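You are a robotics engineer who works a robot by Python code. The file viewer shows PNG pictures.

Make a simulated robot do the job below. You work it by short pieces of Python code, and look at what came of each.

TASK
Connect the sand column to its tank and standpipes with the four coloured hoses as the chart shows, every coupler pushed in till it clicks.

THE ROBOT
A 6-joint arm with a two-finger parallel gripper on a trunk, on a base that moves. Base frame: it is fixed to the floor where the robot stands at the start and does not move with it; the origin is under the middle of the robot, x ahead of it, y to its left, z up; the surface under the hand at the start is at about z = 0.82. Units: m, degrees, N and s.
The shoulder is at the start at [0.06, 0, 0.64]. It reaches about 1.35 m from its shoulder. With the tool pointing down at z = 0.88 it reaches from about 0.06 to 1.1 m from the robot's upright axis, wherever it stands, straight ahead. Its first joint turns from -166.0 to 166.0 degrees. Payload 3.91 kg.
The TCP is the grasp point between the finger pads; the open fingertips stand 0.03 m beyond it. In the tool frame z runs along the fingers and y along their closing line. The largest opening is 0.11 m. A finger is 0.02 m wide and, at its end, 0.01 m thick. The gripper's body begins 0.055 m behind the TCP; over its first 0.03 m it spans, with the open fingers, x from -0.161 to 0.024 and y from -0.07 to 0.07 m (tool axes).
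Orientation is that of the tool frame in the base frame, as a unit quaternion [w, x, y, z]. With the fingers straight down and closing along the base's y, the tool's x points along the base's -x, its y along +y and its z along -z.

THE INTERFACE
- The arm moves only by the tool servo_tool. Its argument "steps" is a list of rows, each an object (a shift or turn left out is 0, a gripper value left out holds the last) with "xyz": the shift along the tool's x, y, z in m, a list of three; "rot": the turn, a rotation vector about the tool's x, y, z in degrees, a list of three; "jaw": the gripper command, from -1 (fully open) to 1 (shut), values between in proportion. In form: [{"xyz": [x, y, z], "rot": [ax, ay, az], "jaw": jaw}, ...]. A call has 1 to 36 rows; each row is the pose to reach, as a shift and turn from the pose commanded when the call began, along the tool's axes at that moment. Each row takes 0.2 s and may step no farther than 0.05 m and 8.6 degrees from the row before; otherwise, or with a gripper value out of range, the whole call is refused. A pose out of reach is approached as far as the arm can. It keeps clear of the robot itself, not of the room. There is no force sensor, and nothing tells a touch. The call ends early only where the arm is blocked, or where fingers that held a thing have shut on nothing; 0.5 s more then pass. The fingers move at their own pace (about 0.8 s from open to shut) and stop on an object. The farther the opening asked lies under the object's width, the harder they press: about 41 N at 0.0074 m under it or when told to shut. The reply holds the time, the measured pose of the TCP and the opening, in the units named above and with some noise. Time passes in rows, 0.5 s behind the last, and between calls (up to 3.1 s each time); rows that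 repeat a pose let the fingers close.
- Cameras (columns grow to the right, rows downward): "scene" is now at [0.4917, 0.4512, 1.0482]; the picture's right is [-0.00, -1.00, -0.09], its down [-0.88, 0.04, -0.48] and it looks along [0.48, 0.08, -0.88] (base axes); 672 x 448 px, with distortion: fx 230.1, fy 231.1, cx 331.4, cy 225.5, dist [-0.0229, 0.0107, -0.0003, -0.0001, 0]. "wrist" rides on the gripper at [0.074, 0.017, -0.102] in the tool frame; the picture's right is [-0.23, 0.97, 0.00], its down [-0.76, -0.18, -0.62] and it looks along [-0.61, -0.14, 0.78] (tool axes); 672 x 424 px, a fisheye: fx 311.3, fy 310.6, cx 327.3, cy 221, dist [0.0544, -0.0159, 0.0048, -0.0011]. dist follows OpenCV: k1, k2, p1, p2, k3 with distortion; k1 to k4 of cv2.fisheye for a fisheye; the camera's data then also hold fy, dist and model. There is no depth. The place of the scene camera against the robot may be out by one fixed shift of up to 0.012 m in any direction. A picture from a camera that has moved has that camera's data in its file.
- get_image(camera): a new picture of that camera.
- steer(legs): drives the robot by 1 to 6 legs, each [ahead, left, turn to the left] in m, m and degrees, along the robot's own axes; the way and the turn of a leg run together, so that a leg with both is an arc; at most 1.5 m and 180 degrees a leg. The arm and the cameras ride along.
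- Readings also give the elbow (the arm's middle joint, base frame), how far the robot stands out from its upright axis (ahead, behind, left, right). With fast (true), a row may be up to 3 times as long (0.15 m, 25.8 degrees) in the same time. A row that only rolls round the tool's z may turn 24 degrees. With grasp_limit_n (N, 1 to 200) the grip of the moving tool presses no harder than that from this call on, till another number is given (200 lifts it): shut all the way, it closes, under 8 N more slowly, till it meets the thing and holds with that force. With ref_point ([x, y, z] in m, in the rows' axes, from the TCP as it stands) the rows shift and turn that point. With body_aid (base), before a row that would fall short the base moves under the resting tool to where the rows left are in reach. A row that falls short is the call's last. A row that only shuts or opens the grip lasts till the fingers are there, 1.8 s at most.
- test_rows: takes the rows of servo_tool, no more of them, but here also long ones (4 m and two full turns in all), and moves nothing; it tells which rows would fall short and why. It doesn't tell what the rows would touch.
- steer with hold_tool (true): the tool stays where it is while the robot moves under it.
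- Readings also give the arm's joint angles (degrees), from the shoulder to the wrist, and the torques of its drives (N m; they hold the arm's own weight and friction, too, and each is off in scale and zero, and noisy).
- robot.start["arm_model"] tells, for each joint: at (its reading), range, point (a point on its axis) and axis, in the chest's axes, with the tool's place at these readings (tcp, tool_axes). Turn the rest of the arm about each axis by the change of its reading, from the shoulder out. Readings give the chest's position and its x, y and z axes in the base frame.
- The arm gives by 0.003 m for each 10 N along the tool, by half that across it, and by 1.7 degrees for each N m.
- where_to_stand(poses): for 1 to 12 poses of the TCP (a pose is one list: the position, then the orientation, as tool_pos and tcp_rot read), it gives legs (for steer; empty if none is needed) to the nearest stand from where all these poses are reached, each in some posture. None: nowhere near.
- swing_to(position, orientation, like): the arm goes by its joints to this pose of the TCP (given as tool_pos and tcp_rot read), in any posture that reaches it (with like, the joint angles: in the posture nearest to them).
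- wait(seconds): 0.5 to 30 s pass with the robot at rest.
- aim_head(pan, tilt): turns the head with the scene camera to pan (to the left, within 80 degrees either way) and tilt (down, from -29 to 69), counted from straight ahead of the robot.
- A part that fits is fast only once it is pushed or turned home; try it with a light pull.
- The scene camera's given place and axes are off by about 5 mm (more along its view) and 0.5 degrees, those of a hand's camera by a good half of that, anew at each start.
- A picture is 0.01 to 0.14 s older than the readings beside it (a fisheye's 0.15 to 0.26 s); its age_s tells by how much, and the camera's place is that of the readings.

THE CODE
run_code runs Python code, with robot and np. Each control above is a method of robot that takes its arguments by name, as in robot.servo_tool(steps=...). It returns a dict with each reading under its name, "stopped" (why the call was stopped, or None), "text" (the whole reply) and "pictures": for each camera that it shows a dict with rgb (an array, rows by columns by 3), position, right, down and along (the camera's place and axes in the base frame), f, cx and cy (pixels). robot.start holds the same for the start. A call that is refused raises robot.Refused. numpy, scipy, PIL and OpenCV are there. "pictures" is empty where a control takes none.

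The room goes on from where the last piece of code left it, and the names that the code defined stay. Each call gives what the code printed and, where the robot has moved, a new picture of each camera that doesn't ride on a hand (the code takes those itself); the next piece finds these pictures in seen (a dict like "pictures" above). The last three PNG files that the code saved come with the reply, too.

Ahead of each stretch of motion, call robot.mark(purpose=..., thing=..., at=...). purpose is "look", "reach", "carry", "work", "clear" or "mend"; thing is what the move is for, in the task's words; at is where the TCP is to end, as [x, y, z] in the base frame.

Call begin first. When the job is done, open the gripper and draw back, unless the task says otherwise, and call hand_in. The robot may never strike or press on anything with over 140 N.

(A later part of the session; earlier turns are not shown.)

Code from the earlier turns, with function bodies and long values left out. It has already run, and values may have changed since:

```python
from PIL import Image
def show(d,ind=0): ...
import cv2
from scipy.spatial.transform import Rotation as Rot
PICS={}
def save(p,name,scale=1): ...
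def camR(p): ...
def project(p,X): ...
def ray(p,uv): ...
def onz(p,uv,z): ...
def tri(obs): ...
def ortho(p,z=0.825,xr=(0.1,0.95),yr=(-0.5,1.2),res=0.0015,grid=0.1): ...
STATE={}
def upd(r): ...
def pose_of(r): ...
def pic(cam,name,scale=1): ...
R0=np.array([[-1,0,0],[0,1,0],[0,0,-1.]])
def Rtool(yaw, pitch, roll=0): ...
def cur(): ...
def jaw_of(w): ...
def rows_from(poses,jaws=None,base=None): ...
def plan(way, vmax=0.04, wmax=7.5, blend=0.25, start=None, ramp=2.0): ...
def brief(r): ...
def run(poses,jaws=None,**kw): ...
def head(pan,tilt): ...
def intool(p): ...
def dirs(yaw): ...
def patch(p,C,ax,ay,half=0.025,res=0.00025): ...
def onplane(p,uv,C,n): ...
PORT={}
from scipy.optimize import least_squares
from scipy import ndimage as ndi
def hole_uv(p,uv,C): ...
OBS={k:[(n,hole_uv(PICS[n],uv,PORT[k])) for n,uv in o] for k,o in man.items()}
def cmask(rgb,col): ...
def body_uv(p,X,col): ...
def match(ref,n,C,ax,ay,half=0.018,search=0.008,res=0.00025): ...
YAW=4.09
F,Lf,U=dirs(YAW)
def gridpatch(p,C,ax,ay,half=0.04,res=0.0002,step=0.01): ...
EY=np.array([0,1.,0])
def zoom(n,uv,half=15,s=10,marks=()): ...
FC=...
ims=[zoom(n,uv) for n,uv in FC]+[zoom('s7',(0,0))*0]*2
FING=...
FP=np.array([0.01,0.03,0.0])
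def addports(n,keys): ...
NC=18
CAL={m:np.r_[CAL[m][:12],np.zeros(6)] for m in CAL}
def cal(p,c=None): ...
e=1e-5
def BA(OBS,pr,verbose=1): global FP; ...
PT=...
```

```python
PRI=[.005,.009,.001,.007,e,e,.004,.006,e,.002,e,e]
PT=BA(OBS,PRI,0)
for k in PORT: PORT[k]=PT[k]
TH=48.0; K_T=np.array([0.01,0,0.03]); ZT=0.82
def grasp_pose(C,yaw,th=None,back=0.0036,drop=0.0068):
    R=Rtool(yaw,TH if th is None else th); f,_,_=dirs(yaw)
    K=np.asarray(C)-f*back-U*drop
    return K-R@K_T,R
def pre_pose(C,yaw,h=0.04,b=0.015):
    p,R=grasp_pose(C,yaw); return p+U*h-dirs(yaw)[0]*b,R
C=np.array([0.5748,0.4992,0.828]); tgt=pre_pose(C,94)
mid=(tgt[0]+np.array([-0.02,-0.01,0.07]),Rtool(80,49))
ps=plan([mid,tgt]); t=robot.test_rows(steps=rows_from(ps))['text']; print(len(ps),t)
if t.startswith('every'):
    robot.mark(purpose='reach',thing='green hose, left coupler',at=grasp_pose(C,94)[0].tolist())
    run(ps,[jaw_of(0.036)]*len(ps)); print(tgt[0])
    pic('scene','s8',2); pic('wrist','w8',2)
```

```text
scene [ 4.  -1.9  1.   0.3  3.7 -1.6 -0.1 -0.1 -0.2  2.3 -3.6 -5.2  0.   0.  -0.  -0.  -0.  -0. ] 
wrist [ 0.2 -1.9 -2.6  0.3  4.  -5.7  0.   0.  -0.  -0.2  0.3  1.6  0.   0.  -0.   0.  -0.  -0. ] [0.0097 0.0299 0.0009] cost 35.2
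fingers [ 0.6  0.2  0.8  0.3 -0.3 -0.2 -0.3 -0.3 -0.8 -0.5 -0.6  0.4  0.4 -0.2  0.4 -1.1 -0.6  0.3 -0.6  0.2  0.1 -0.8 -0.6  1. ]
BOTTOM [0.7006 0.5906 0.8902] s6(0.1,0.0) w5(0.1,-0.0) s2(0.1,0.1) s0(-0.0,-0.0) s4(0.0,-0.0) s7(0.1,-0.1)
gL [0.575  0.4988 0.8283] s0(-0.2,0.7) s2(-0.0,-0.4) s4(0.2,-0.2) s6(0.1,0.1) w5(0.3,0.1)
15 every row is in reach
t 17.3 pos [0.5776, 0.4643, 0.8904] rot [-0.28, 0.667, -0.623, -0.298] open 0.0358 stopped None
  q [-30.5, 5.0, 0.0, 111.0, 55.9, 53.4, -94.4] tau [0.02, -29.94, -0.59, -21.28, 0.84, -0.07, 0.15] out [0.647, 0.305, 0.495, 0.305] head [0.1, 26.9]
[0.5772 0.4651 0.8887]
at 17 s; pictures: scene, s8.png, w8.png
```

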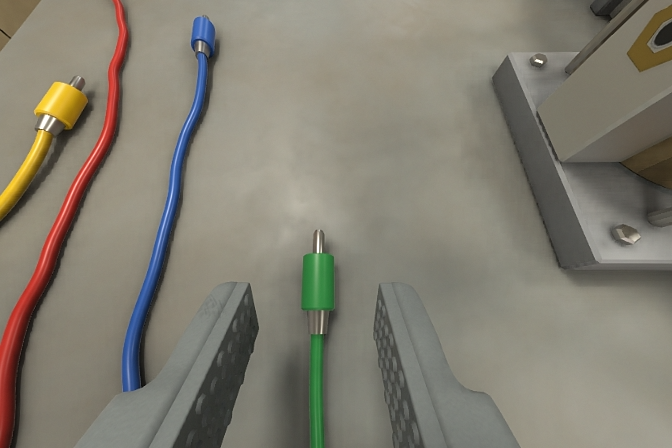

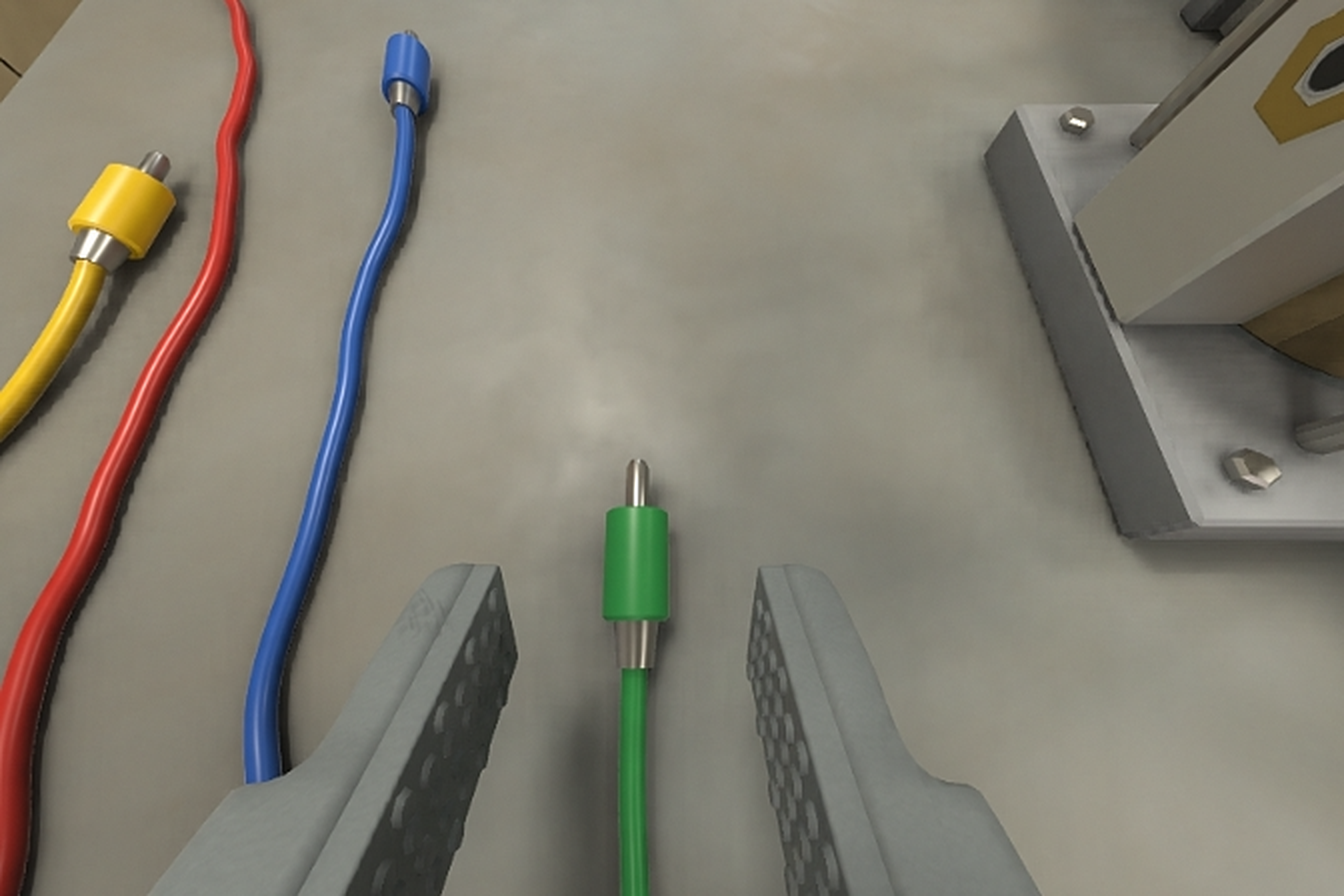

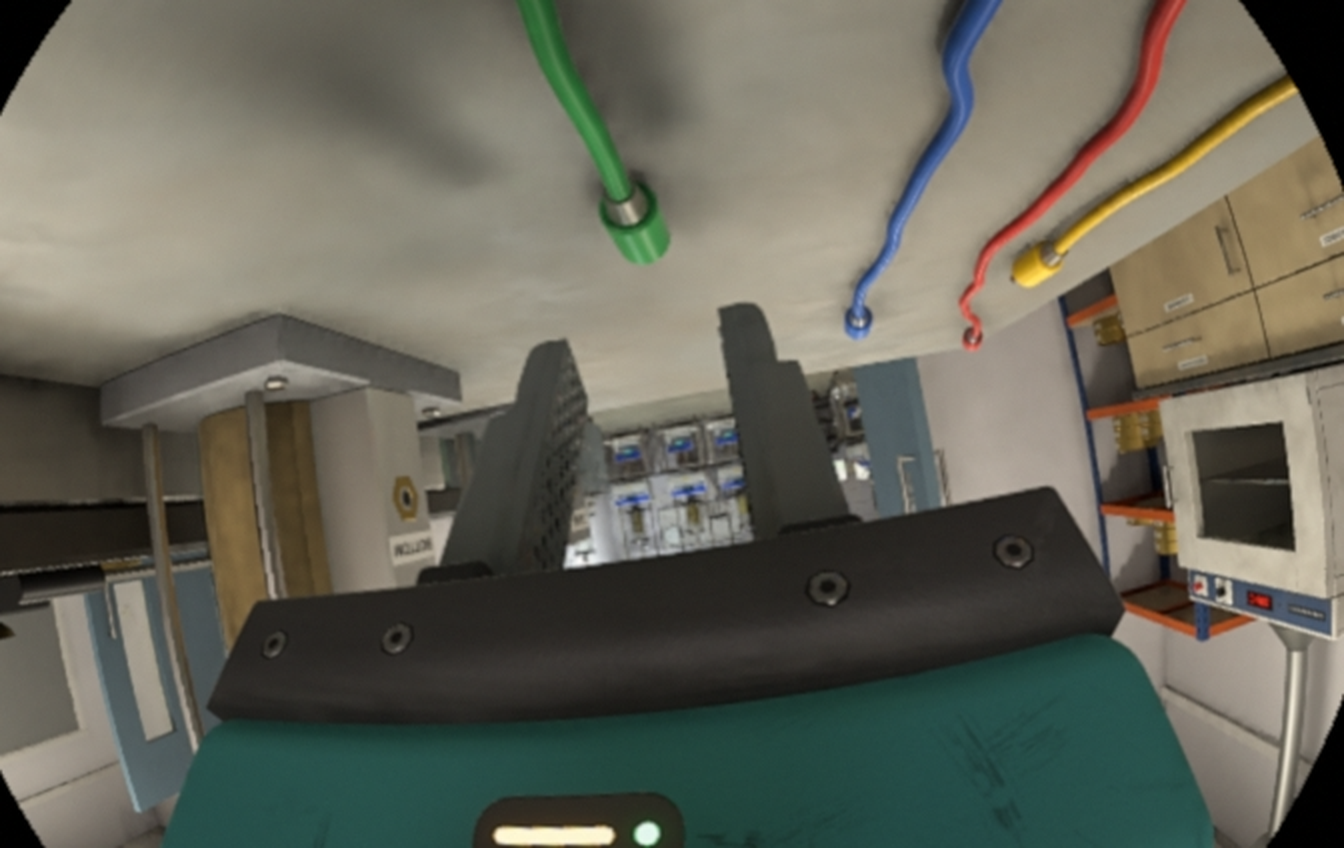

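```python
from scipy.spatial import ConvexHull
FING+=[('s8',(-1,1,0.0358),(249.5,282.5)),('s8',(1,1,0.0358),(258.8,327.5)),('s8',(-1,-1,0.0358),(378.7,282.7)),('s8',(1,-1,0.0358),(373.3,328.0)),
('w8',(1,-1,0.0358),(283.3,169.0)),('w8',(1,1,0.0358),(359.3,152.5))]
addports('w8',['BOTTOM'])
OBS['gL']+=[('s8',np.array([318,281.5])),('w8',np.array([317.3,111]))]
OBS['bL']+=[('s8',np.array([203,36.5])),('w8',np.array([429,160.5]))]
OBS['yL']+=[('s8',np.array([60.5,105.5])),('w8',np.array([518,131.5]))]
PT=BA(OBS,PRI,0)
RB=0.008; HB=0.013
def axis_of(yaw,pit): 
    a,b=np.radians([yaw,pit]); return np.array([np.cos(a)*np.cos(b),np.sin(a)*np.cos(b),np.sin(b)])
def ring_pts(C,a,prof,n=72):
    e1=np.cross(U,a); e1/=np.linalg.norm(e1); e2=np.cross(a,e1); t=np.linspace(0,2*np.pi,n,endpoint=False)
    return np.vstack([C+s*a+r*(np.cos(t)[:,None]*e1+np.sin(t)[:,None]*e2) for s,r in prof])
def bodyprof(rb=None,hb=None):
    rb=rb or RB; hb=hb or HB; return [(hb,rb-0.0006),(hb-0.0006,rb),(-hb+0.0006,rb),(-hb,rb-0.0006)]
NOSE=[(0.013,0.0025),(0.0245,0.0025),(0.0262,0.0018),(0.027,0.0008)]; FERR=[(-0.013,0.0054),(-0.023,0.004)]
def hullpoly(p,X):
    uv=project(p,X); return uv[ConvexHull(uv).vertices]
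def finger_polys(p,w):
    t,R=p['tool']; out=[]
    for s in(-1,1):
        X=np.array([[x,s*(w/2+y),z] for x in(-.0098,.0098) for y,z in((0,.03),(0.008,.03),(0.012,0.02),(0,-0.01),(0.013,-0.01))])
        out.append(hullpoly(p,t+X@R.T))
    return out
def inside(poly,pts,m): 
    c=poly.astype(np.float32); return np.array([cv2.pointPolygonTest(c,(float(u),float(v)),True)>-m for u,v in pts])
def cfeat(rgb,col):
    x=rgb.astype(np.float32); r,g,b=x[...,0],x[...,1],x[...,2]
    return {'green':g-(r+b)/2,'red':r-(g+b)/2,'blue':b-r,'yellow':(r+g)/2-b}[col]
def fit_coupler(names,col,C,yaw,pit=0,sig=(.01,.01,.01,10,10),size=False,w=None,tips={},rng=(8,5,3,2.5,2.5),draw='cc',half=60):
    P=[cal(n) for n in names]; x=np.r_[C,yaw,pit,RB,HB]; x0=x.copy(); sg=np.r_[sig,[0.002 if size else 1e-6]*2]
    w=STATE['r']['opening'] if w is None else w
    FE=[cfeat(p['rgb'],col) for p in P]
    for R_ in rng:
        a=axis_of(x[3],x[4]); X=ring_pts(x[:3],a,bodyprof(x[5],x[6])); M=[]
        for p,fe in zip(P,FE):
            uv=project(p,X); h=ConvexHull(uv).vertices; i0=h;i1=np.roll(h,-1); L=np.linalg.norm(uv[i1]-uv[i0],axis=1); cs=np.r_[0,np.cumsum(L)]
            u=np.arange(0,cs[-1],1.5); j=np.searchsorted(cs,u,'right')-1; t=((u-cs[j])/L[j])[:,None]
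            pts=uv[i0[j]]*(1-t)+uv[i1[j]]*t; d=(uv[i1[j]]-uv[i0[j]])/L[j][:,None]; nr=np.c_[d[:,1],-d[:,0]]
            ok=np.ones(len(pts),bool); sc=(p['position']-x[:3])@a
            if sc<-HB: ok&=~inside(hullpoly(p,ring_pts(x[:3],a,FERR+[(-0.04,0.004)])),pts,2)
            if sc>HB: ok&=~inside(hullpoly(p,ring_pts(x[:3],a,NOSE)),pts,2)
            tl,Rl=p['tool']; cy=(p['position']-tl)@Rl[:,1]
            for s,fp in zip((-1,1),finger_polys(p,w)):
                if s*cy>w/2-0.002: ok&=~inside(fp,pts,2)
            H,W=fe.shape; ok&=(pts[:,0]>4)&(pts[:,1]>4)&(pts[:,0]<W-5)&(pts[:,1]<H-5)
            g=np.arange(-R_-1,R_+1.01,0.125); S=(pts[:,None]+g[None,:,None]*nr[:,None]).astype(np.float32)
            v=cv2.remap(fe,S[...,0],S[...,1],cv2.INTER_CUBIC); gr=-ndi.gaussian_filter1d(v,6,axis=1,order=1)[:,8:-8]; k=gr.argmax(1); ok&=(k>0)&(k<gr.shape[1]-1)&(gr.max(1)>0.8)
            tg=pts+g[8:-8][k][:,None]*nr; M.append((i0[j][ok],i1[j][ok],t[ok],nr[ok],tg[ok]))
        def res(x):
            a=axis_of(x[3],x[4]); X=ring_pts(x[:3],a,bodyprof(x[5],x[6])); o=[]
            for n,p,(i0,i1,t,nr,tg) in zip(names,P,M):
                uv=project(p,X); r=((uv[i0]*(1-t)+uv[i1]*t-tg)*nr).sum(1)/0.5; o.append(np.sign(r)*np.sqrt(np.log1p(r*r))*0.5)
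                if n in tips: o.append((project(p,x[:3]+a*0.027)[0]-tips[n])/0.5)
            return np.r_[np.concatenate(o),(x-x0)/sg]
        s=least_squares(res,x,x_scale=[1e-3]*3+[3,3,1e-3,1e-3]); x=s.x
    a=axis_of(x[3],x[4]); sd=np.sqrt(np.diag(np.linalg.inv(s.jac.T@s.jac)))
    print('fit',col,x[:3],'yaw %.1f pitch %.1f'%(x[3],x[4]),x[5:] if size else '','sd',sd[:5],'n',[len(m[0]) for m in M],'cost %.1f'%s.cost)
    if draw:
        ims=[]
        for p,m in zip(P,M):
            c=np.round(project(p,x[:3]+a*0.005)[0]); hf=half if p['model']=='radial' else half//2; sc=300//hf; im=zoom(p,c,hf,sc)
            for pr in(bodyprof(x[5],x[6]),NOSE,FERR):
                cv2.polylines(im,[np.round((hullpoly(p,ring_pts(x[:3],a,pr))-c+hf)*sc).astype(np.int32)],True,(255,255,255),1)
            for q in m[4]: cv2.circle(im,tuple(int(v) for v in np.round((q-c+hf)*sc)),1,(255,0,255),-1)
            ims.append(cv2.resize(im,(601,601)))
        Image.fromarray(np.hstack(ims)).save(draw+'.png')
    return x
x=fit_coupler(['s8','w8'],'green',PT['gL'],94,size=True)
for n in('s8','w8'): print(intool(PICS[n])[0])
```

```text
scene [ 3.9 -2.8  1.5  0.5  3.8 -1.4  0.   0.4 -0.2  1.  -4.2 -4.5  0.  -0.  -0.  -0.  -0.  -0. ] 
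wrist [ 0.9 -0.9 -2.4 -0.6  4.5 -5.7  0.   0.  -0.  -1.1 -0.2  0.9  0.  -0.  -0.  -0.   0.  -0. ] [0.0096 0.0295 0.0008] cost 70.9
fingers [ 1.7  0.8  1.6  0.2 -0.7  0.3 -0.5 -0.4 -1.1 -1.1 -0.9 -0.1  0.7  0.3  0.6 -0.8 -0.9  0.8 -0.9  0.5  0.4 -1.1 -0.9  0.9 -1.1 -0.7 -0.8  0.3  0.5 -0.5 -0.1  0.1  0.4 -0.5 -0.5  1. ]
BOTTOM [0.6999 0.5903 0.8914] s6(0.2,0.0) w5(-0.0,0.2) s2(0.1,-0.0) s0(-0.1,-0.1) s4(-0.1,-0.1) s7(0.2,-0.2) w8(0.2,-0.4)
gL [0.5745 0.4989 0.8292] s0(-0.4,0.9) s2(-0.3,-0.2) s4(0.1,0.0) s6(0.0,0.2) w5(0.3,0.1) s8(1.0,0.6) w8(0.9,0.1)
fit green [0.574  0.4989 0.8315] yaw 94.4 pitch -5.8 [0.0076 0.0124] sd [0.0001 0.0002 0.0003 0.471  1.5338] n [94, 54] cost 10.3
[-0.0582 -0.0005 -0.024 ]
[ 0.0757  0.016  -0.1029]
at 17 s; pictures: cc.png
```

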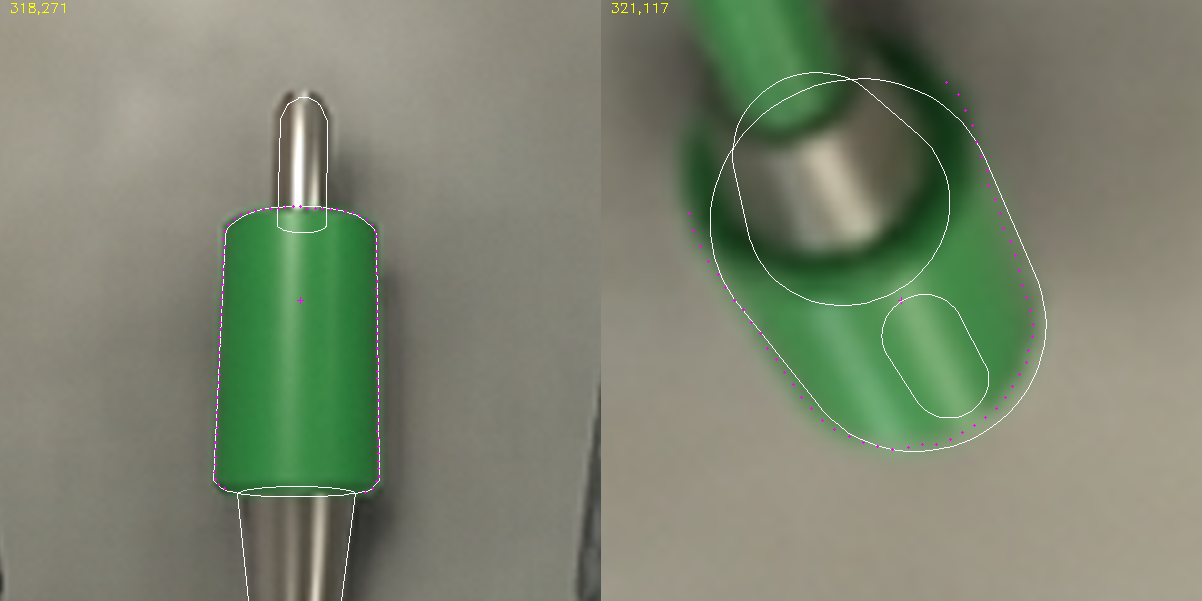

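```python
def rest(s=0.5):
    r=upd(robot.wait(seconds=s)); brief(r); return r
rest()
pic('scene','s8b'); pic('wrist','w8b')
for n in('s8','s8b','w8','w8b','w5','w0'):
    p=PICS[n]; print(n,p['position'],p['tool'][0],intool(p)[0],Rot.from_matrix(intool(p)[1]).as_rotvec(degrees=True))
print(np.abs(PICS['s8']['rgb'].astype(int)-PICS['s8b']['rgb']).mean())
for a,b,sl in(('s8','s8b',np.s_[220:340,280:360]),('w8','w8b',np.s_[60:140,280:360])):
    print(cv2.phaseCorrelate(*[cfeat(PICS[n]['rgb'],'green')[sl].astype(np.float64) for n in(a,b)]))
```

```text
t 17.8 pos [0.5776, 0.4643, 0.8906] rot [-0.28, 0.667, -0.623, -0.298] open 0.0358 stopped None
  q [-30.5, 5.0, 0.0, 111.0, 55.9, 53.4, -94.4] tau [-0.49, -30.03, -0.55, -20.51, 0.9, -0.21, 0.1] out [0.647, 0.305, 0.495, 0.305] head [0.1, 26.9]
s8 [0.5766 0.4851 0.9498] [0.5776 0.4643 0.8904] [-0.0582 -0.0005 -0.024 ] [-21.223   21.1491 -88.2945]
s8b [0.5766 0.485  0.9499] [0.5776 0.4643 0.8906] [-0.058  -0.0005 -0.024 ] [-21.2034  21.1488 -88.2919]
w8 [0.5702 0.3363 0.9024] [0.5776 0.4643 0.8904] [ 0.0757  0.016  -0.1029] [-27.348  -34.4728  98.6349]
w8b [0.5702 0.3363 0.9025] [0.5776 0.4643 0.8906] [ 0.0758  0.016  -0.1029] [-27.3474 -34.4916  98.6335]
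w5 [0.2018 0.5475 1.117 ] [0.3291 0.5385 1.1197] [ 0.0749  0.0177 -0.1019] [-27.3459 -34.6379  98.7185]
w0 [0.2615 0.462  1.1005] [0.3346 0.4444 1.0002] [ 0.0733  0.0176 -0.1002] [-27.3782 -34.6239  98.6497]
1.1813283907312926
((-0.24177970681483885, 0.011852750253652289), 1.0196855811092438)
((1.4472712405219639, -0.46489885110462836), 0.9704646109813119)
at 18 s; pictures: scene, s8b.png, w8b.png
```

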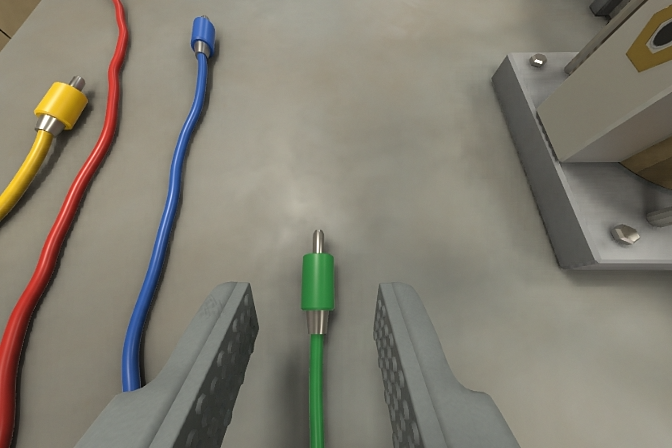

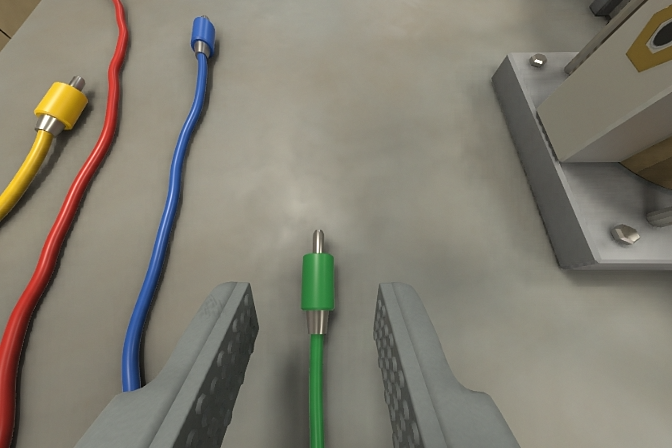

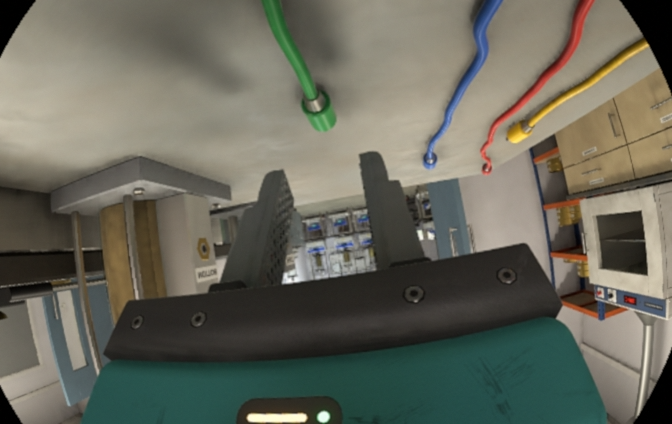

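```python
PICS['s8']=PICS.pop('s8b'); PICS['w8']=PICS.pop('w8b')
addports('w8',['BOTTOM'])
OBS['gL'][-1]=('w8',np.array([318.7,110.5])); OBS['bL'][-1]=('w8',np.array([430.4,160.2])); OBS['yL'][-1]=('w8',np.array([519.3,131.2]))
PIV=np.array([-0.0844,0,-0.1285])
def nominal(p):
    t,Rt=p['tool']; R=camR(p)
    if p['model']=='fisheye': return t+Rt@np.array([0.074,0.017,-0.102])
    return t+Rt@PIV+R@np.array([0,-0.0254,0.1055])
def cal(p,c=None):
    if isinstance(p,str): p=PICS[p]
    c=(CAL if c is None else c)[p['model']]; R=camR(p); q=dict(p); t,Rt=p['tool']
    pos=nominal(p)+R@c[:3]; R2=R@Rot.from_rotvec(c[3:6]).as_matrix()
    M=Rot.from_rotvec(Rt@c[12:15]).as_matrix(); piv=t+Rt@PIV
    q['position']=piv+M@(pos-piv)+Rt@c[6:9]+c[9:12]; q['right'],q['down'],q['along']=(M@R2).T
    q['f']=p['f']*(1+c[15]); q['fy']=p['fy']*(1+c[15]); q['cx']=p['cx']+300*c[16]; q['cy']=p['cy']+300*c[17]
    return q
PRI=[.005,.009,.004,.007,e,e,.004,.006,e,e,e,e]
PT=BA(OBS,PRI,2)
```

```text
scene [ 4.2 -1.   0.2  0.2  4.6 -2.1 -0.6  0.7 -0.   1.4 -4.  -5.7  0.   0.  -0.   0.  -0.  -0. ] 
wrist [ 1.3 -0.8 -2.1  2.3  3.5 -6.5  0.   0.  -0.   0.   0.   0.   0.   0.  -0.   0.  -0.  -0. ] [0.0095 0.0293 0.0006] cost 63.0
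fingers [-0.1  0.2  0.1  0.3 -0.2 -0.2 -0.2 -0.2 -0.2 -0.6 -0.2  0.1  0.4 -0.6  0.4 -1.7 -0.2 -0.3 -0.3 -0.6  0.7 -0.6 -0.2  1.4 -0.1 -0.5  0.   0.5  0.5 -0.2 -0.1  0.4 -0.4 -0.1 -1.   1.4]
INLET [0.6961 0.5896 1.1103] s5(0.1,0.1) s6(0.2,-0.0) w5(0.3,-0.0)
TOP [0.6974 0.5898 1.0305] s5(0.1,-0.0) s6(0.1,0.0) w5(0.3,-0.1) s2(-0.0,0.0) s7(0.1,-0.0)
MIDDLE [0.6979 0.5899 0.9606] s5(0.0,-0.1) s6(0.1,0.1) w5(0.2,-0.2) s2(0.1,0.2) s0(-0.2,-0.1) s4(0.1,-0.1) s7(0.2,0.1)
BOTTOM [0.6977 0.5898 0.8911] s6(0.1,0.1) w5(0.1,-0.1) s2(0.1,0.2) s0(-0.2,-0.1) s4(0.0,-0.1) s7(0.2,0.1) w8(-0.2,0.1)
TANK [0.6787 0.8581 0.8911] s6(-0.2,-0.1) w5(-0.1,-0.0) s2(-0.0,0.0) w0(-0.1,0.0) s7(-0.0,0.0)
A [0.7191 0.3064 0.8806] s0(-0.0,-0.1) s1(0.0,0.1) s6(0.0,0.2) w5(0.1,-0.1) s4(0.0,-0.1) s7(-0.0,0.1)
B [0.7242 0.2319 0.8808] s0(-0.1,-0.1) s1(-0.1,0.1) s6(0.1,0.0) w5(-0.1,0.1) s4(-0.1,-0.0) s7(0.1,0.1)
C [0.7291 0.1577 0.8812] s0(-0.0,-0.1) s1(-0.2,0.1) s6(0.0,0.1) w5(-0.1,0.1) s4(-0.1,-0.0) s7(0.1,0.1)
gL [0.5737 0.4988 0.8292] s0(-0.3,0.4) s2(-0.9,-0.7) s4(0.3,-0.6) s6(0.0,-0.1) w5(0.4,-0.1) s8(-0.5,0.6) w8(0.4,-0.4)
gR [ 0.6201 -0.1306  0.831 ] s1(-0.1,-0.0) w0(-0.1,-0.1) w5(0.1,0.0)
rR [0.5928 0.2445 0.8312] s0(0.5,-0.5) s1(-0.5,0.6) s4(-0.0,-0.5) s6(-0.1,0.1) w5(0.2,-0.9)
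rL [0.3358 0.8087 0.831 ] w0(0.6,0.4) s3(0.5,0.1)
bL [0.4654 0.6818 0.8295] s0(-0.5,0.7) s2(0.7,0.2) s6(-0.1,-0.0) w0(-0.2,0.4) s8(0.3,0.5) w8(-1.2,0.6)
bR [0.503  0.0496 0.8308] s1(0.4,0.1) w0(0.2,0.1) w5(0.0,-0.4)
yL [0.3918 0.6015 0.8301] w0(-0.8,0.6) s3(0.4,1.1) s6(-0.1,-0.2) s8(0.5,-0.4) w8(-0.1,0.7)
yR [ 0.4027 -0.0275  0.8321] s1(0.3,-0.0) w0(0.3,-0.2)
lA [0.7183 0.3067 0.9158] s4(0.0,0.0) s0(-0.0,-0.0) s1(-0.3,0.1) s5(0.1,-0.3) w5(-0.0,0.1) s6(0.2,0.1)
lB [0.7231 0.2327 0.9161] s4(-0.0,0.1) s0(0.0,-0.1) s1(-0.3,0.1) s5(0.1,-0.2) w5(-0.1,0.2) s6(0.2,0.1)
lC [0.7279 0.1589 0.9164] s4(0.0,0.0) s1(-0.3,0.1) s5(-0.1,-0.1) w5(-0.1,0.3) s6(0.1,0.1)
lBot [0.6979 0.5899 0.9127] s2(0.1,0.2) s0(-0.1,-0.1) s4(0.1,-0.1) s5(0.2,-0.0) w5(0.3,-0.2) s6(0.1,0.0)
lMid [0.6974 0.5897 0.9828] s2(-0.0,0.1) s5(0.0,-0.0) w5(-0.0,-0.0) s6(0.1,-0.1)
lTop [0.6976 0.5899 1.0502] s2(-0.0,0.1) s5(0.0,-0.0) s6(0.1,-0.0)
lTank [0.6784 0.8576 0.9211] s6(-0.0,-0.1) w0(-0.2,0.0) s2(0.0,0.1) s5(-0.2,-0.1) w5(-0.2,-0.0)
lIn [0.6952 0.6275 1.1099] s6(0.0,-0.0) s5(-0.0,-0.0)
at 18 s; pictures: none, as the robot has not moved
```

```python
def station(n): return tuple(np.round(PICS[n]['tool'][0]/0.002).astype(int))
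STA={}
def sta_of(n):
    t=PICS[n]['tool'][0]
    for k,v in STA.items():
        if np.linalg.norm(v['t']-t)<0.001: return k
    STA[n]={'t':t,'d':np.zeros(6)}; return n
def tolocal(X,s,d=None):
    d=STA[s]['d'] if d is None else d; t=STA[s]['t']; return t+(X-t)+np.cross(d[3:],X-t)+d[:3]
def BA(OBS,pr,verbose=1):
    global FP
    keys=[k for k in OBS if len(OBS[k])>1]; X0=np.array([tri([(cal(n),uv) for n,uv in OBS[k]])[0] for k in keys])
    names=[n for n in PICS if n in({n for k in keys for n,_ in OBS[k]}|{f[0] for f in FING})]; pr=np.repeat(pr,3); N=2*NC
    so={n:sta_of(n) for n in names}; ss=list(dict.fromkeys(so.values())); S=N+3+6*len(ss)
    def fres(P,fp):
        return [project(P[n],P[n]['tool'][0]+P[n]['tool'][1]@np.array([sx*fp[0],sy*(w/2+fp[2]),fp[1]]))[0]-uv for n,(sx,sy,w),uv in FING]
    byn={n:[(i,uv,0.2 if (k in PORT or k[0]=='l') else 0.7) for i,k in enumerate(keys) for m,uv in OBS[k] if m==n] for n in names}
    cache={}
    def res(x):
        key=x[:N+3].tobytes()
        if cache.get('k')!=key:
            c={'radial':x[:NC],'fisheye':x[NC:N]}; P={n:cal(n,c) for n in names}; cache.update(k=key,P=P,f=np.concatenate(fres(P,x[N:N+3]))/0.6)
        P=cache['P']; X=x[S:].reshape(-1,3); D=x[N+3:S].reshape(-1,6); out=[]
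        for n in names:
            if byn[n]:
                i,uv,s=zip(*byn[n]); out.append(((project(P[n],tolocal(X[list(i)],so[n],D[ss.index(so[n])]))-np.array(uv))/np.array(s)[:,None]).ravel())
        return np.r_[np.concatenate(out),cache['f'],x[:N]/pr,(x[N:N+3]-[0.01,0.03,0])/0.0005,(D/np.repeat([0.001,0.0015],3)).ravel()]
    x0=np.r_[CAL['radial'],CAL['fisheye']]; x0[pr<2e-5]=0
    s=least_squares(res,np.r_[x0,FP,np.concatenate([STA[k]['d'] for k in ss]),X0.ravel()],x_scale=0.001,max_nfev=8)
    CAL['radial']=s.x[:NC];CAL['fisheye']=s.x[NC:N]; FP=s.x[N:N+3]; X=dict(zip(keys,s.x[S:].reshape(-1,3)))
    for k,d in zip(ss,s.x[N+3:S].reshape(-1,6)): STA[k]['d']=d; print('sta',k,(d*1000).round(1))
    print('scene',(CAL['radial']*1000).round(1),'\nwrist',(CAL['fisheye']*1000).round(1),FP,'cost',round(s.cost,1)); print('fingers',np.round(np.concatenate(fres({n:cal(n) for n in names},FP)),1))
    for k in keys:
        if verbose>1 or (verbose and k in PORT) or k in('BOTTOM','gL'): print(k,X[k],' '.join('%s(%.1f,%.1f)'%(n,*(project(cal(n),tolocal(X[k],so[n]))[0]-uv)) for n,uv in OBS[k]))
    return X
PT=BA(OBS,PRI,1)
for k in PORT: PORT[k]=PT[k]
def cfeat(rgb,col):
    x=rgb.astype(np.float32); r,g,b=x[...,0],x[...,1],x[...,2]
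    return {'green':g-(r+b)/2,'red':r-(g+b)/2,'blue':b-r,'yellow':(r+g)/2-b}[col]*300/(r+g+b+60)
x=fit_coupler(['s8','w8'],'green',tolocal(PT['gL'],'s8'),94,size=True,rng=(4,3,2.5,2.5))
```

```text
sta s0 [-0.   0.1  0.  -0.2 -0.6 -1.6]
sta s5 [ 0.3 -0.1 -0.1  0.2 -0.1  0. ]
sta s8 [-0.3  0.   0.1  0.   0.6  1.6]
scene [ 4.3 -1.4  0.5  0.1  2.3 -1.8 -0.5  0.7  0.1  1.4 -4.1 -5.7  0.   0.  -0.   0.  -0.  -0. ] 
wrist [ 1.1 -1.1 -1.9  2.7  4.6 -4.8  0.   0.  -0.  -0.   0.   0.  -0.   0.  -0.  -0.  -0.  -0. ] [0.0096 0.0299 0.0006] cost 51.2
fingers [-0.3  0.1  0.   0.3 -0.3 -0.2 -0.3 -0.1 -0.  -0.5  0.1  0.2  0.2 -0.7  0.2 -1.8 -0.2 -0.1 -0.3 -0.4  0.6 -0.4 -0.3  1.4 -0.2 -0.6 -0.   0.5  0.5 -0.3 -0.1  0.4 -0.5  0.  -1.1  1.4]
INLET [0.697  0.5903 1.1101] s5(0.2,0.1) s6(0.1,-0.0) w5(0.3,-0.0)
TOP [0.698  0.5905 1.0302] s5(0.1,0.0) s6(0.1,0.1) w5(0.2,-0.1) s2(-0.0,-0.0) s7(-0.0,-0.0)
MIDDLE [0.6982 0.5907 0.9603] s5(0.0,-0.0) s6(0.1,0.1) w5(0.2,-0.1) s2(0.1,0.1) s0(-0.2,-0.1) s4(0.2,-0.1) s7(0.1,0.1)
BOTTOM [0.6984 0.591  0.8904] s6(0.1,0.1) w5(0.2,-0.1) s2(0.1,0.2) s0(-0.1,-0.1) s4(0.2,-0.1) s7(0.0,0.0) w8(0.0,0.1)
TANK [0.6786 0.8592 0.8912] s6(-0.2,-0.0) w5(-0.2,0.0) s2(0.1,-0.1) w0(-0.0,0.0) s7(-0.1,0.1)
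A [0.72   0.3071 0.8796] s0(0.0,-0.1) s1(0.0,0.1) s6(-0.0,0.2) w5(0.1,-0.1) s4(0.0,-0.0) s7(-0.1,0.0)
B [0.7256 0.2322 0.8794] s0(-0.0,-0.1) s1(-0.0,0.1) s6(-0.0,0.0) w5(-0.1,0.0) s4(-0.0,0.0) s7(-0.0,0.0)
C [0.731  0.1575 0.8793] s0(0.0,-0.1) s1(-0.1,0.0) s6(-0.0,0.0) w5(-0.1,0.0) s4(-0.0,0.0) s7(0.0,-0.1)
gL [0.574  0.4995 0.8286] s0(-0.3,0.4) s2(-0.5,-0.7) s4(0.4,-0.6) s6(0.1,0.0) w5(0.3,-0.0) s8(-0.4,0.2) w8(0.3,-0.3)
fit green [0.5735 0.4996 0.8293] yaw 94.3 pitch -0.5 [0.0076 0.0127] sd [0.0001 0.0002 0.0002 0.3967 1.2082] n [94, 59] cost 4.0
at 18 s; pictures: cc.png
```

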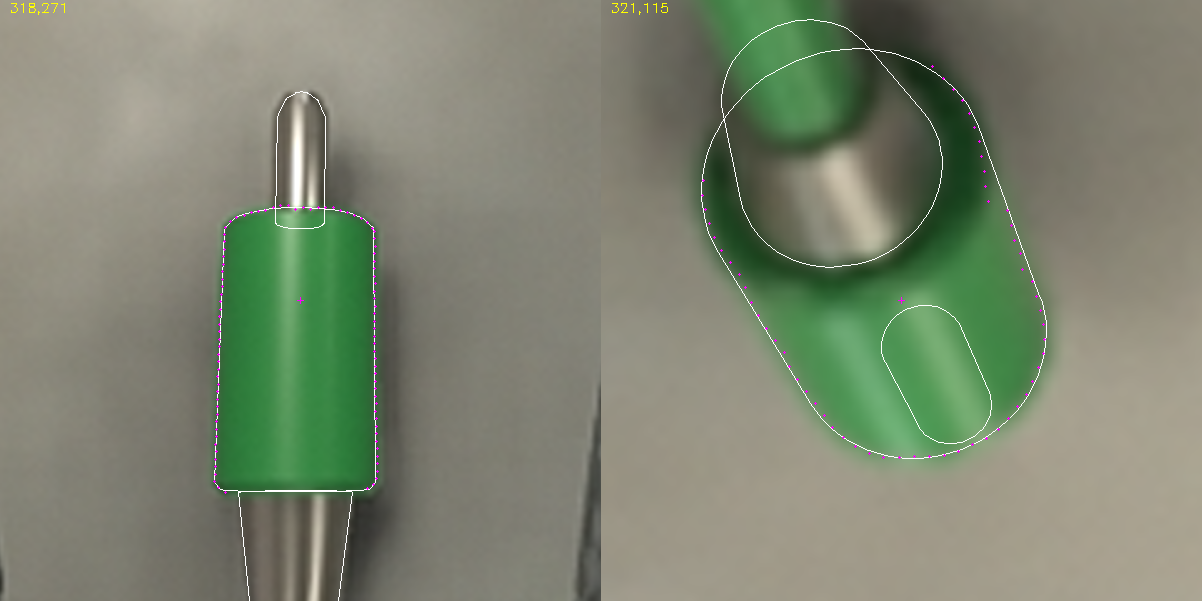

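```python
RB=0.0077; HB=0.0128
C=np.array([0.5736,0.4997,0.8288]); g=grasp_pose(C,94.3)
robot.mark(purpose='reach',thing='green hose, left coupler',at=g[0].tolist())
ps=plan([g],vmax=0.014); run(ps); print(g[0],len(ps))
def two(name,settle=False):
    if settle: rest()
    a=pic('scene','s'+name); b=pic('wrist','w'+name)
    import os; os.remove('s'+name+'.png'); os.remove('w'+name+'.png')
    Image.fromarray(cv2.resize(b['rgb'][::-1,::-1],None,fx=1.5,fy=1.5,interpolation=cv2.INTER_CUBIC)).save('wrist.png')
two('9')
```

```text
t 19.5 pos [0.5748, 0.4821, 0.8502] rot [-0.276, 0.672, -0.621, -0.295] open 0.0358 stopped None
  q [-32.2, 7.2, 0.0, 112.7, 57.9, 50.4, -97.4] tau [-0.63, -32.15, -0.83, -20.33, 0.93, -0.19, 0.04] out [0.647, 0.305, 0.514, 0.305] head [0.1, 26.9]
[0.575  0.4806 0.8495] 6
at 19 s; pictures: scene, wrist.png
```

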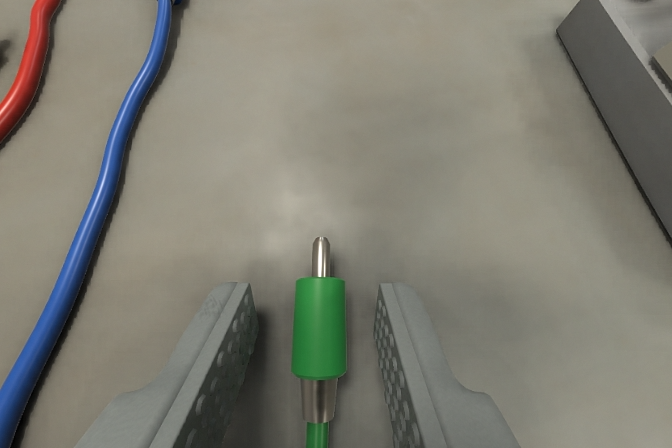

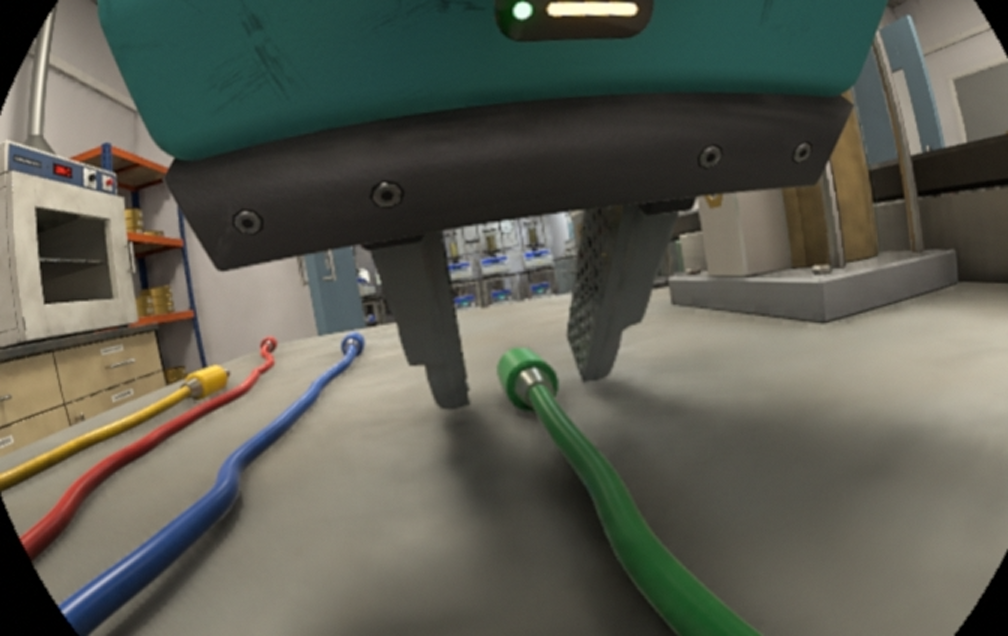

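```python
two('9')
def inhand(x):
    t,R=cur(); f=R@np.array([-np.cos(np.radians(TH)),0,np.sin(np.radians(TH))]); l=R[:,1]; u=np.cross(f,l); M=np.array([f,l,u])
    c=M@(x[:3]-(t+R@K_T)); a=M@axis_of(x[3],x[4])
    print('centre from pad corner fwd,left,up (mm)',(c*1000).round(1),'yaw,pitch in hand',np.degrees([np.arctan2(a[1],a[0]),np.arcsin(a[2])]).round(1))
    return R.T@(x[:3]-t),R.T@axis_of(x[3],x[4])
x=fit_coupler(['s9','w9'],'green',C,94.3,size=True,rng=(5,3,2.5,2.5)); inhand(x)
# reconstruct the commanded pose
def comp(cmd,meas,tg):
    return cmd[0]+cmd[1]@(meas[1].T@(tg[0]-meas[0])), cmd[1]@meas[1].T@tg[1]
def perr(a,b): return ((a[0]-b[0])*1000).round(1),Rot.from_matrix(a[1]@b[1].T).as_rotvec(degrees=True).round(2)
for c0 in [(np.array([0.3346,0.4444,1.0002]),R0),PICS['s0']['tool']]:
  cmd=c0
  for m,tg,after in [('s4',(np.array([0.33,0.54,1.12]),Rtool(4,55)),'s7'),('s7',pre_pose(np.array([0.5748,0.4992,0.828]),94),'s8'),('s8',g,'s9')]:
    cmd=comp(cmd,PICS[m]['tool'],tg); print(perr(PICS[after]['tool'],cmd))
```

```text
fit green [0.5743 0.4997 0.8281] yaw 94.4 pitch -0.4 [0.0078 0.013 ] sd [0.     0.0001 0.0001 0.2095 0.5941] n [194, 65] cost 13.9
centre from pad corner fwd,left,up (mm) [ 2.2 -0.7  5.5] yaw,pitch in hand [-0. -0.]
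(array([-0.6, -1.3, -0.8]), array([ 0.02,  0.2 , -0.05]))
(array([-1. , -2.2,  0.2]), array([ 0.3 ,  0.09, -0.2 ]))
(array([-1.2, -0.4,  1. ]), array([-0.04, -0.2 , -0.1 ]))
(array([-0.8, -1.3, -0.8]), array([ 0.02,  0.08, -0.05]))
(array([-0.8, -2.2,  0.7]), array([ 0.3 , -0.03, -0.2 ]))
(array([-0.9, -0.4,  1.5]), array([-0.04, -0.32, -0.1 ]))
at 19 s; pictures: wrist.png, cc.png
```

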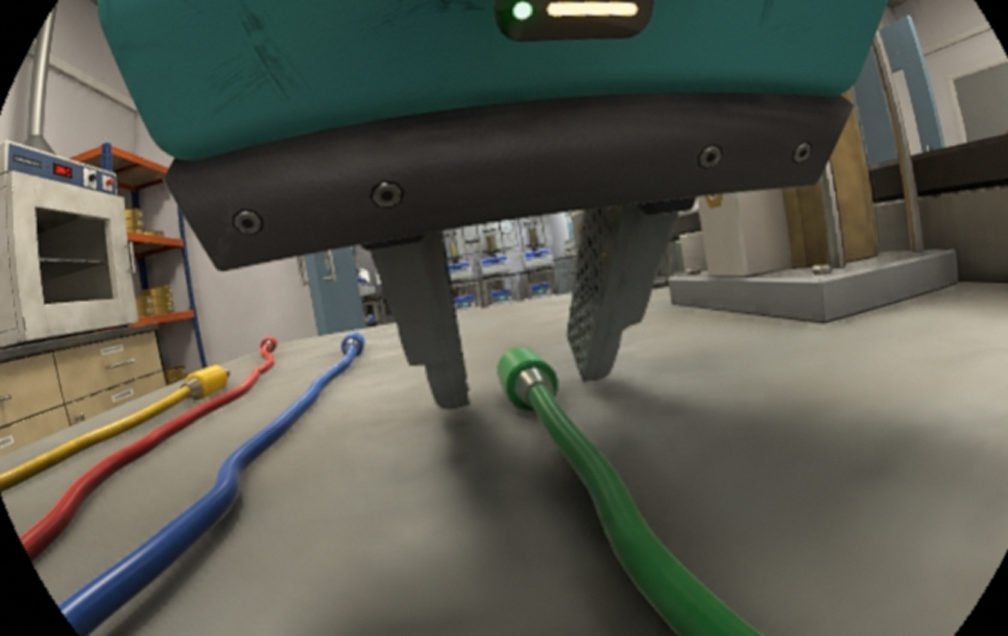

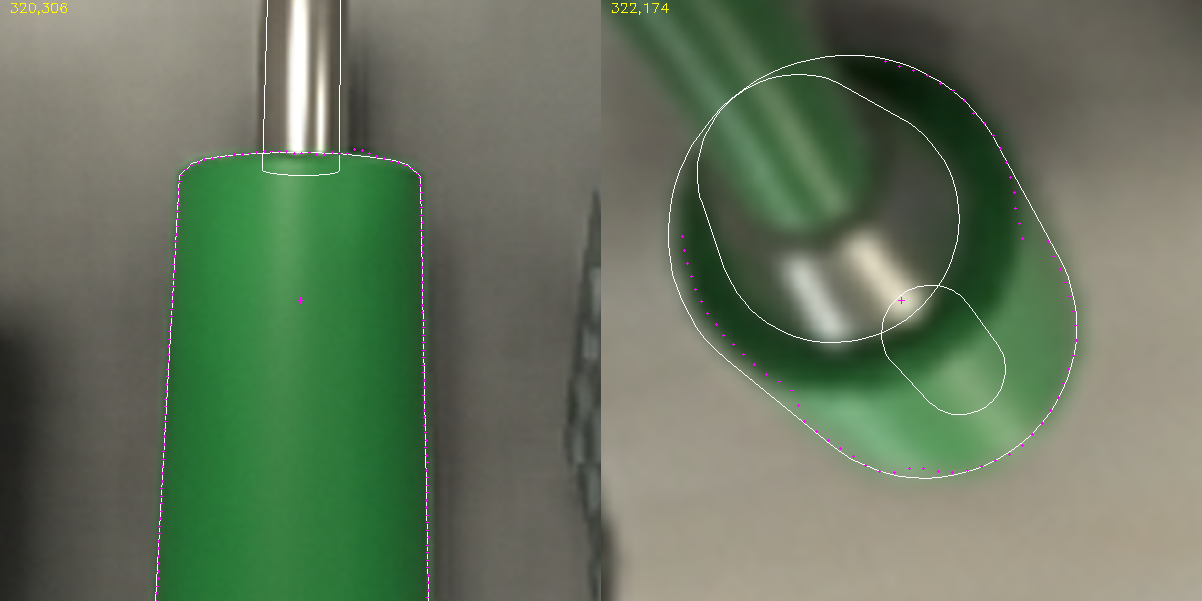

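```python
RB=0.0078; HB=0.013
C=np.array([0.5743,0.4997,0.8281]); g=grasp_pose(C,94.4)
robot.mark(purpose='reach',thing='green hose, left coupler',at=g[0].tolist())
run([g,g],[jaw_of(0.03),1])
two('10')
x=fit_coupler(['s10','w10'],'green',C,94.3,rng=(5,3,2.5,2.5),half=75); HELD=inhand(x)
```

```text
t 20.2 pos [0.5747, 0.4795, 0.8484] rot [-0.275, 0.669, -0.62, -0.303] open 0.0143 stopped None
  q [-31.8, 7.4, 0.0, 112.7, 58.6, 51.0, -97.9] tau [1.02, -30.22, -0.6, -19.88, 0.54, -0.22, 0.02] out [0.65, 0.305, 0.512, 0.305] head [0.1, 26.9]
fit green [0.5731 0.4977 0.8275] yaw 97.1 pitch 1.9  sd [0.     0.0001 0.0001 0.2984 0.6594] n [168, 41] cost 23.0
centre from pad corner fwd,left,up (mm) [ 2.5 -0.   6.5] yaw,pitch in hand [2.5 1.6]
at 20 s; pictures: scene, wrist.png, cc.png
```

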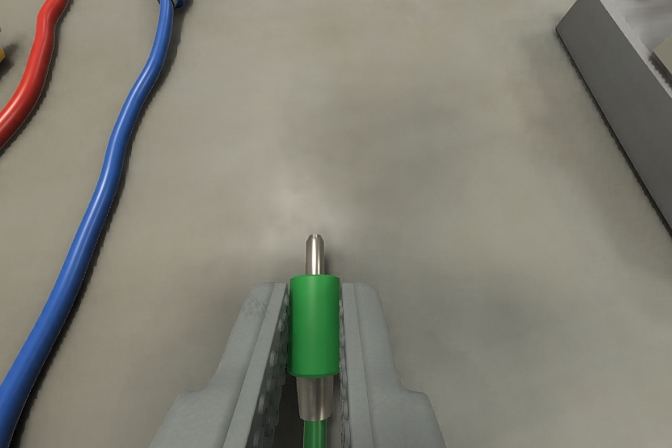

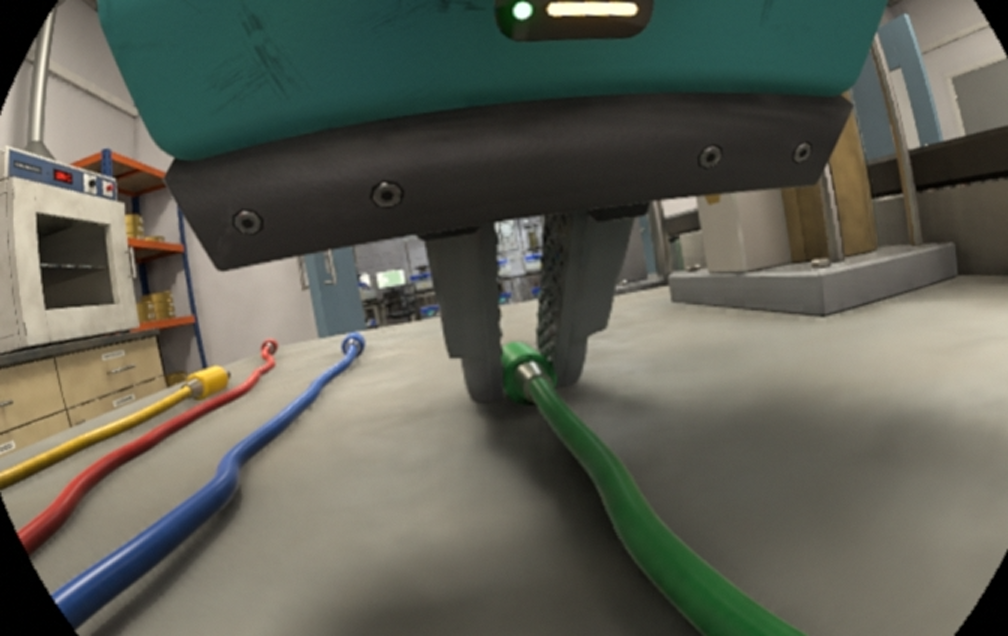

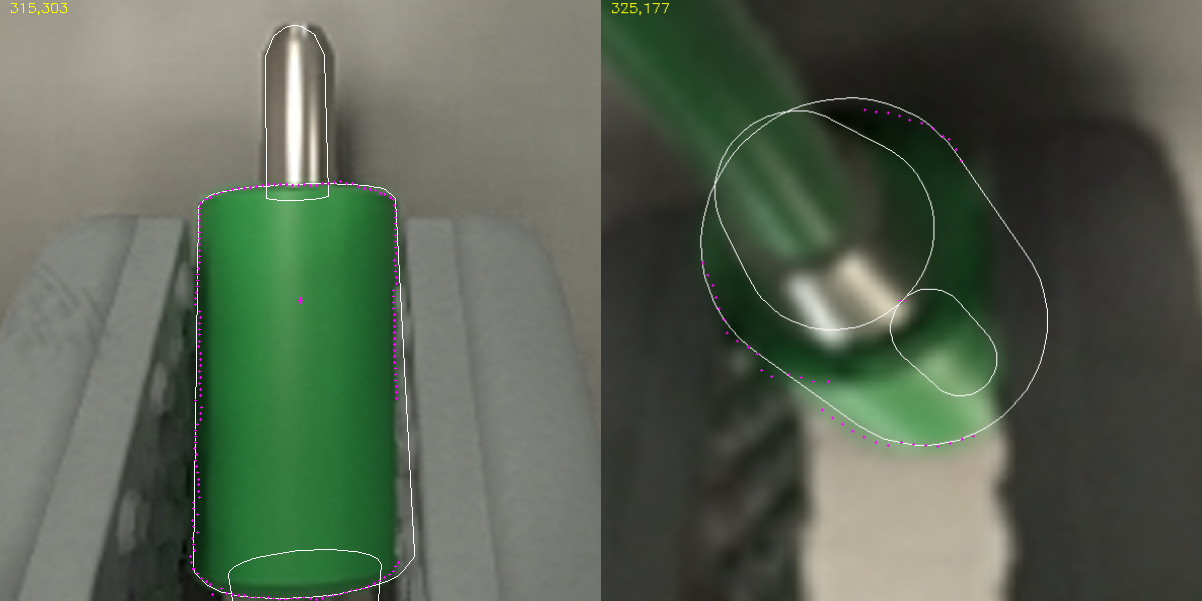

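```python
def nominal_held(fwd=0.0036,up=0.0068,pit=0,th=None):
    t=np.radians(TH if th is None else th); f=np.array([-np.cos(t),0,np.sin(t)]); u=np.array([-np.sin(t),0,-np.cos(t)]); b=np.radians(pit)
    return K_T+fwd*f+up*u, f*np.cos(b)+u*np.sin(b)
def port_pose(P,gap,held):
    c,a=held; th=np.degrees(np.arctan2(a[2],-a[0])); R=Rtool(YAW,th)
    return np.asarray(P)-F*gap-R@(c+a*0.027),R
def go(way,purpose,thing,jaws=None,at=None,**kw):
    ps=plan(way,**kw); t=robot.test_rows(steps=rows_from(ps))['text']
    if not t.startswith('every'): print(len(ps),t); raise RuntimeError('not in reach')
    robot.mark(purpose=purpose,thing=thing,at=[float(v) for v in (way[-1][0] if at is None else at)])
    if jaws is not None and not isinstance(jaws,list): jaws=[jaws]*len(ps)
    r=run(ps,jaws); print('  rows',len(ps),'err',perr(cur(),way[-1])); return r
HELD=nominal_held(0.0027,0.0065)
tg=port_pose(PORT['BOTTOM'],0.022,HELD); p0,Rc=cur()
go([(p0+U*0.045+EY*0.01,Rtool(90,48)),tg],'carry','green hose, left coupler to BOTTOM',vmax=0.025)
```

```text
t 23.8 pos [0.6314, 0.5864, 0.9108] rot [0.409, -0.034, 0.912, 0.014] open 0.0143 stopped None
  q [-54.0, 13.3, 0.0, 98.0, -52.3, 46.3, 79.9] tau [-0.73, -39.04, -0.46, -22.03, -0.96, -0.38, 0.21] out [0.663, 0.305, 0.64, 0.305] head [0.1, 26.9]
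  rows 16 err (array([ 0.1,  0.2, -0.6]), array([-0.11, -0.31,  0.12]))
at 24 s; pictures: scene
```

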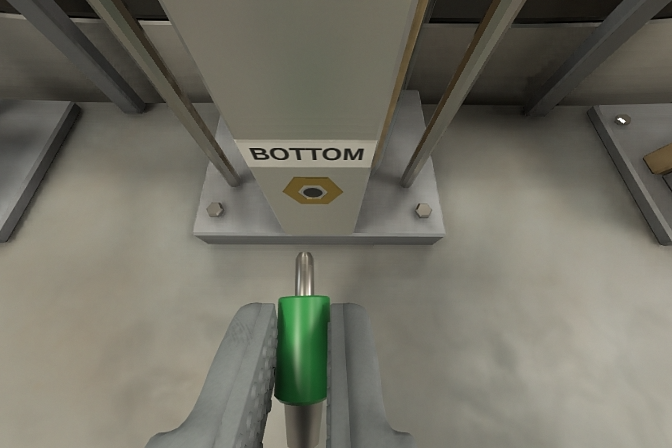

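```python
two('11a')
robot.mark(purpose='look',thing='BOTTOM port',at=cur()[0].tolist())
r=head(0,30); print(r['robot x, y, heading'])
two('11')
Image.fromarray(np.hstack([zoom('s11',(308,290),140,3),cv2.resize(zoom('w11',(325,177),42,10),(841,841))])).save('cc.png')
for n in('s11a','s11','w11'): print(n,project(cal(n),PORT['BOTTOM']))
```

```text
t 28.3 pos [0.6314, 0.5865, 0.9104] rot [0.409, -0.035, 0.912, 0.015] open 0.0143 stopped None
  q [-54.0, 13.3, 0.0, 98.0, -52.3, 46.3, 79.9] tau [-0.91, -39.08, -0.56, -21.72, -0.79, -0.5, 0.13] out [0.661, 0.305, 0.64, 0.305] head [0.1, 30.0]
[0.0031, 0.0023, -0.0]
s11a [[311.0984 192.9514]]
s11 [[310.1056 162.5978]]
w11 [[335.0197 191.0014]]
at 28 s; pictures: scene, wrist.png, cc.png
```

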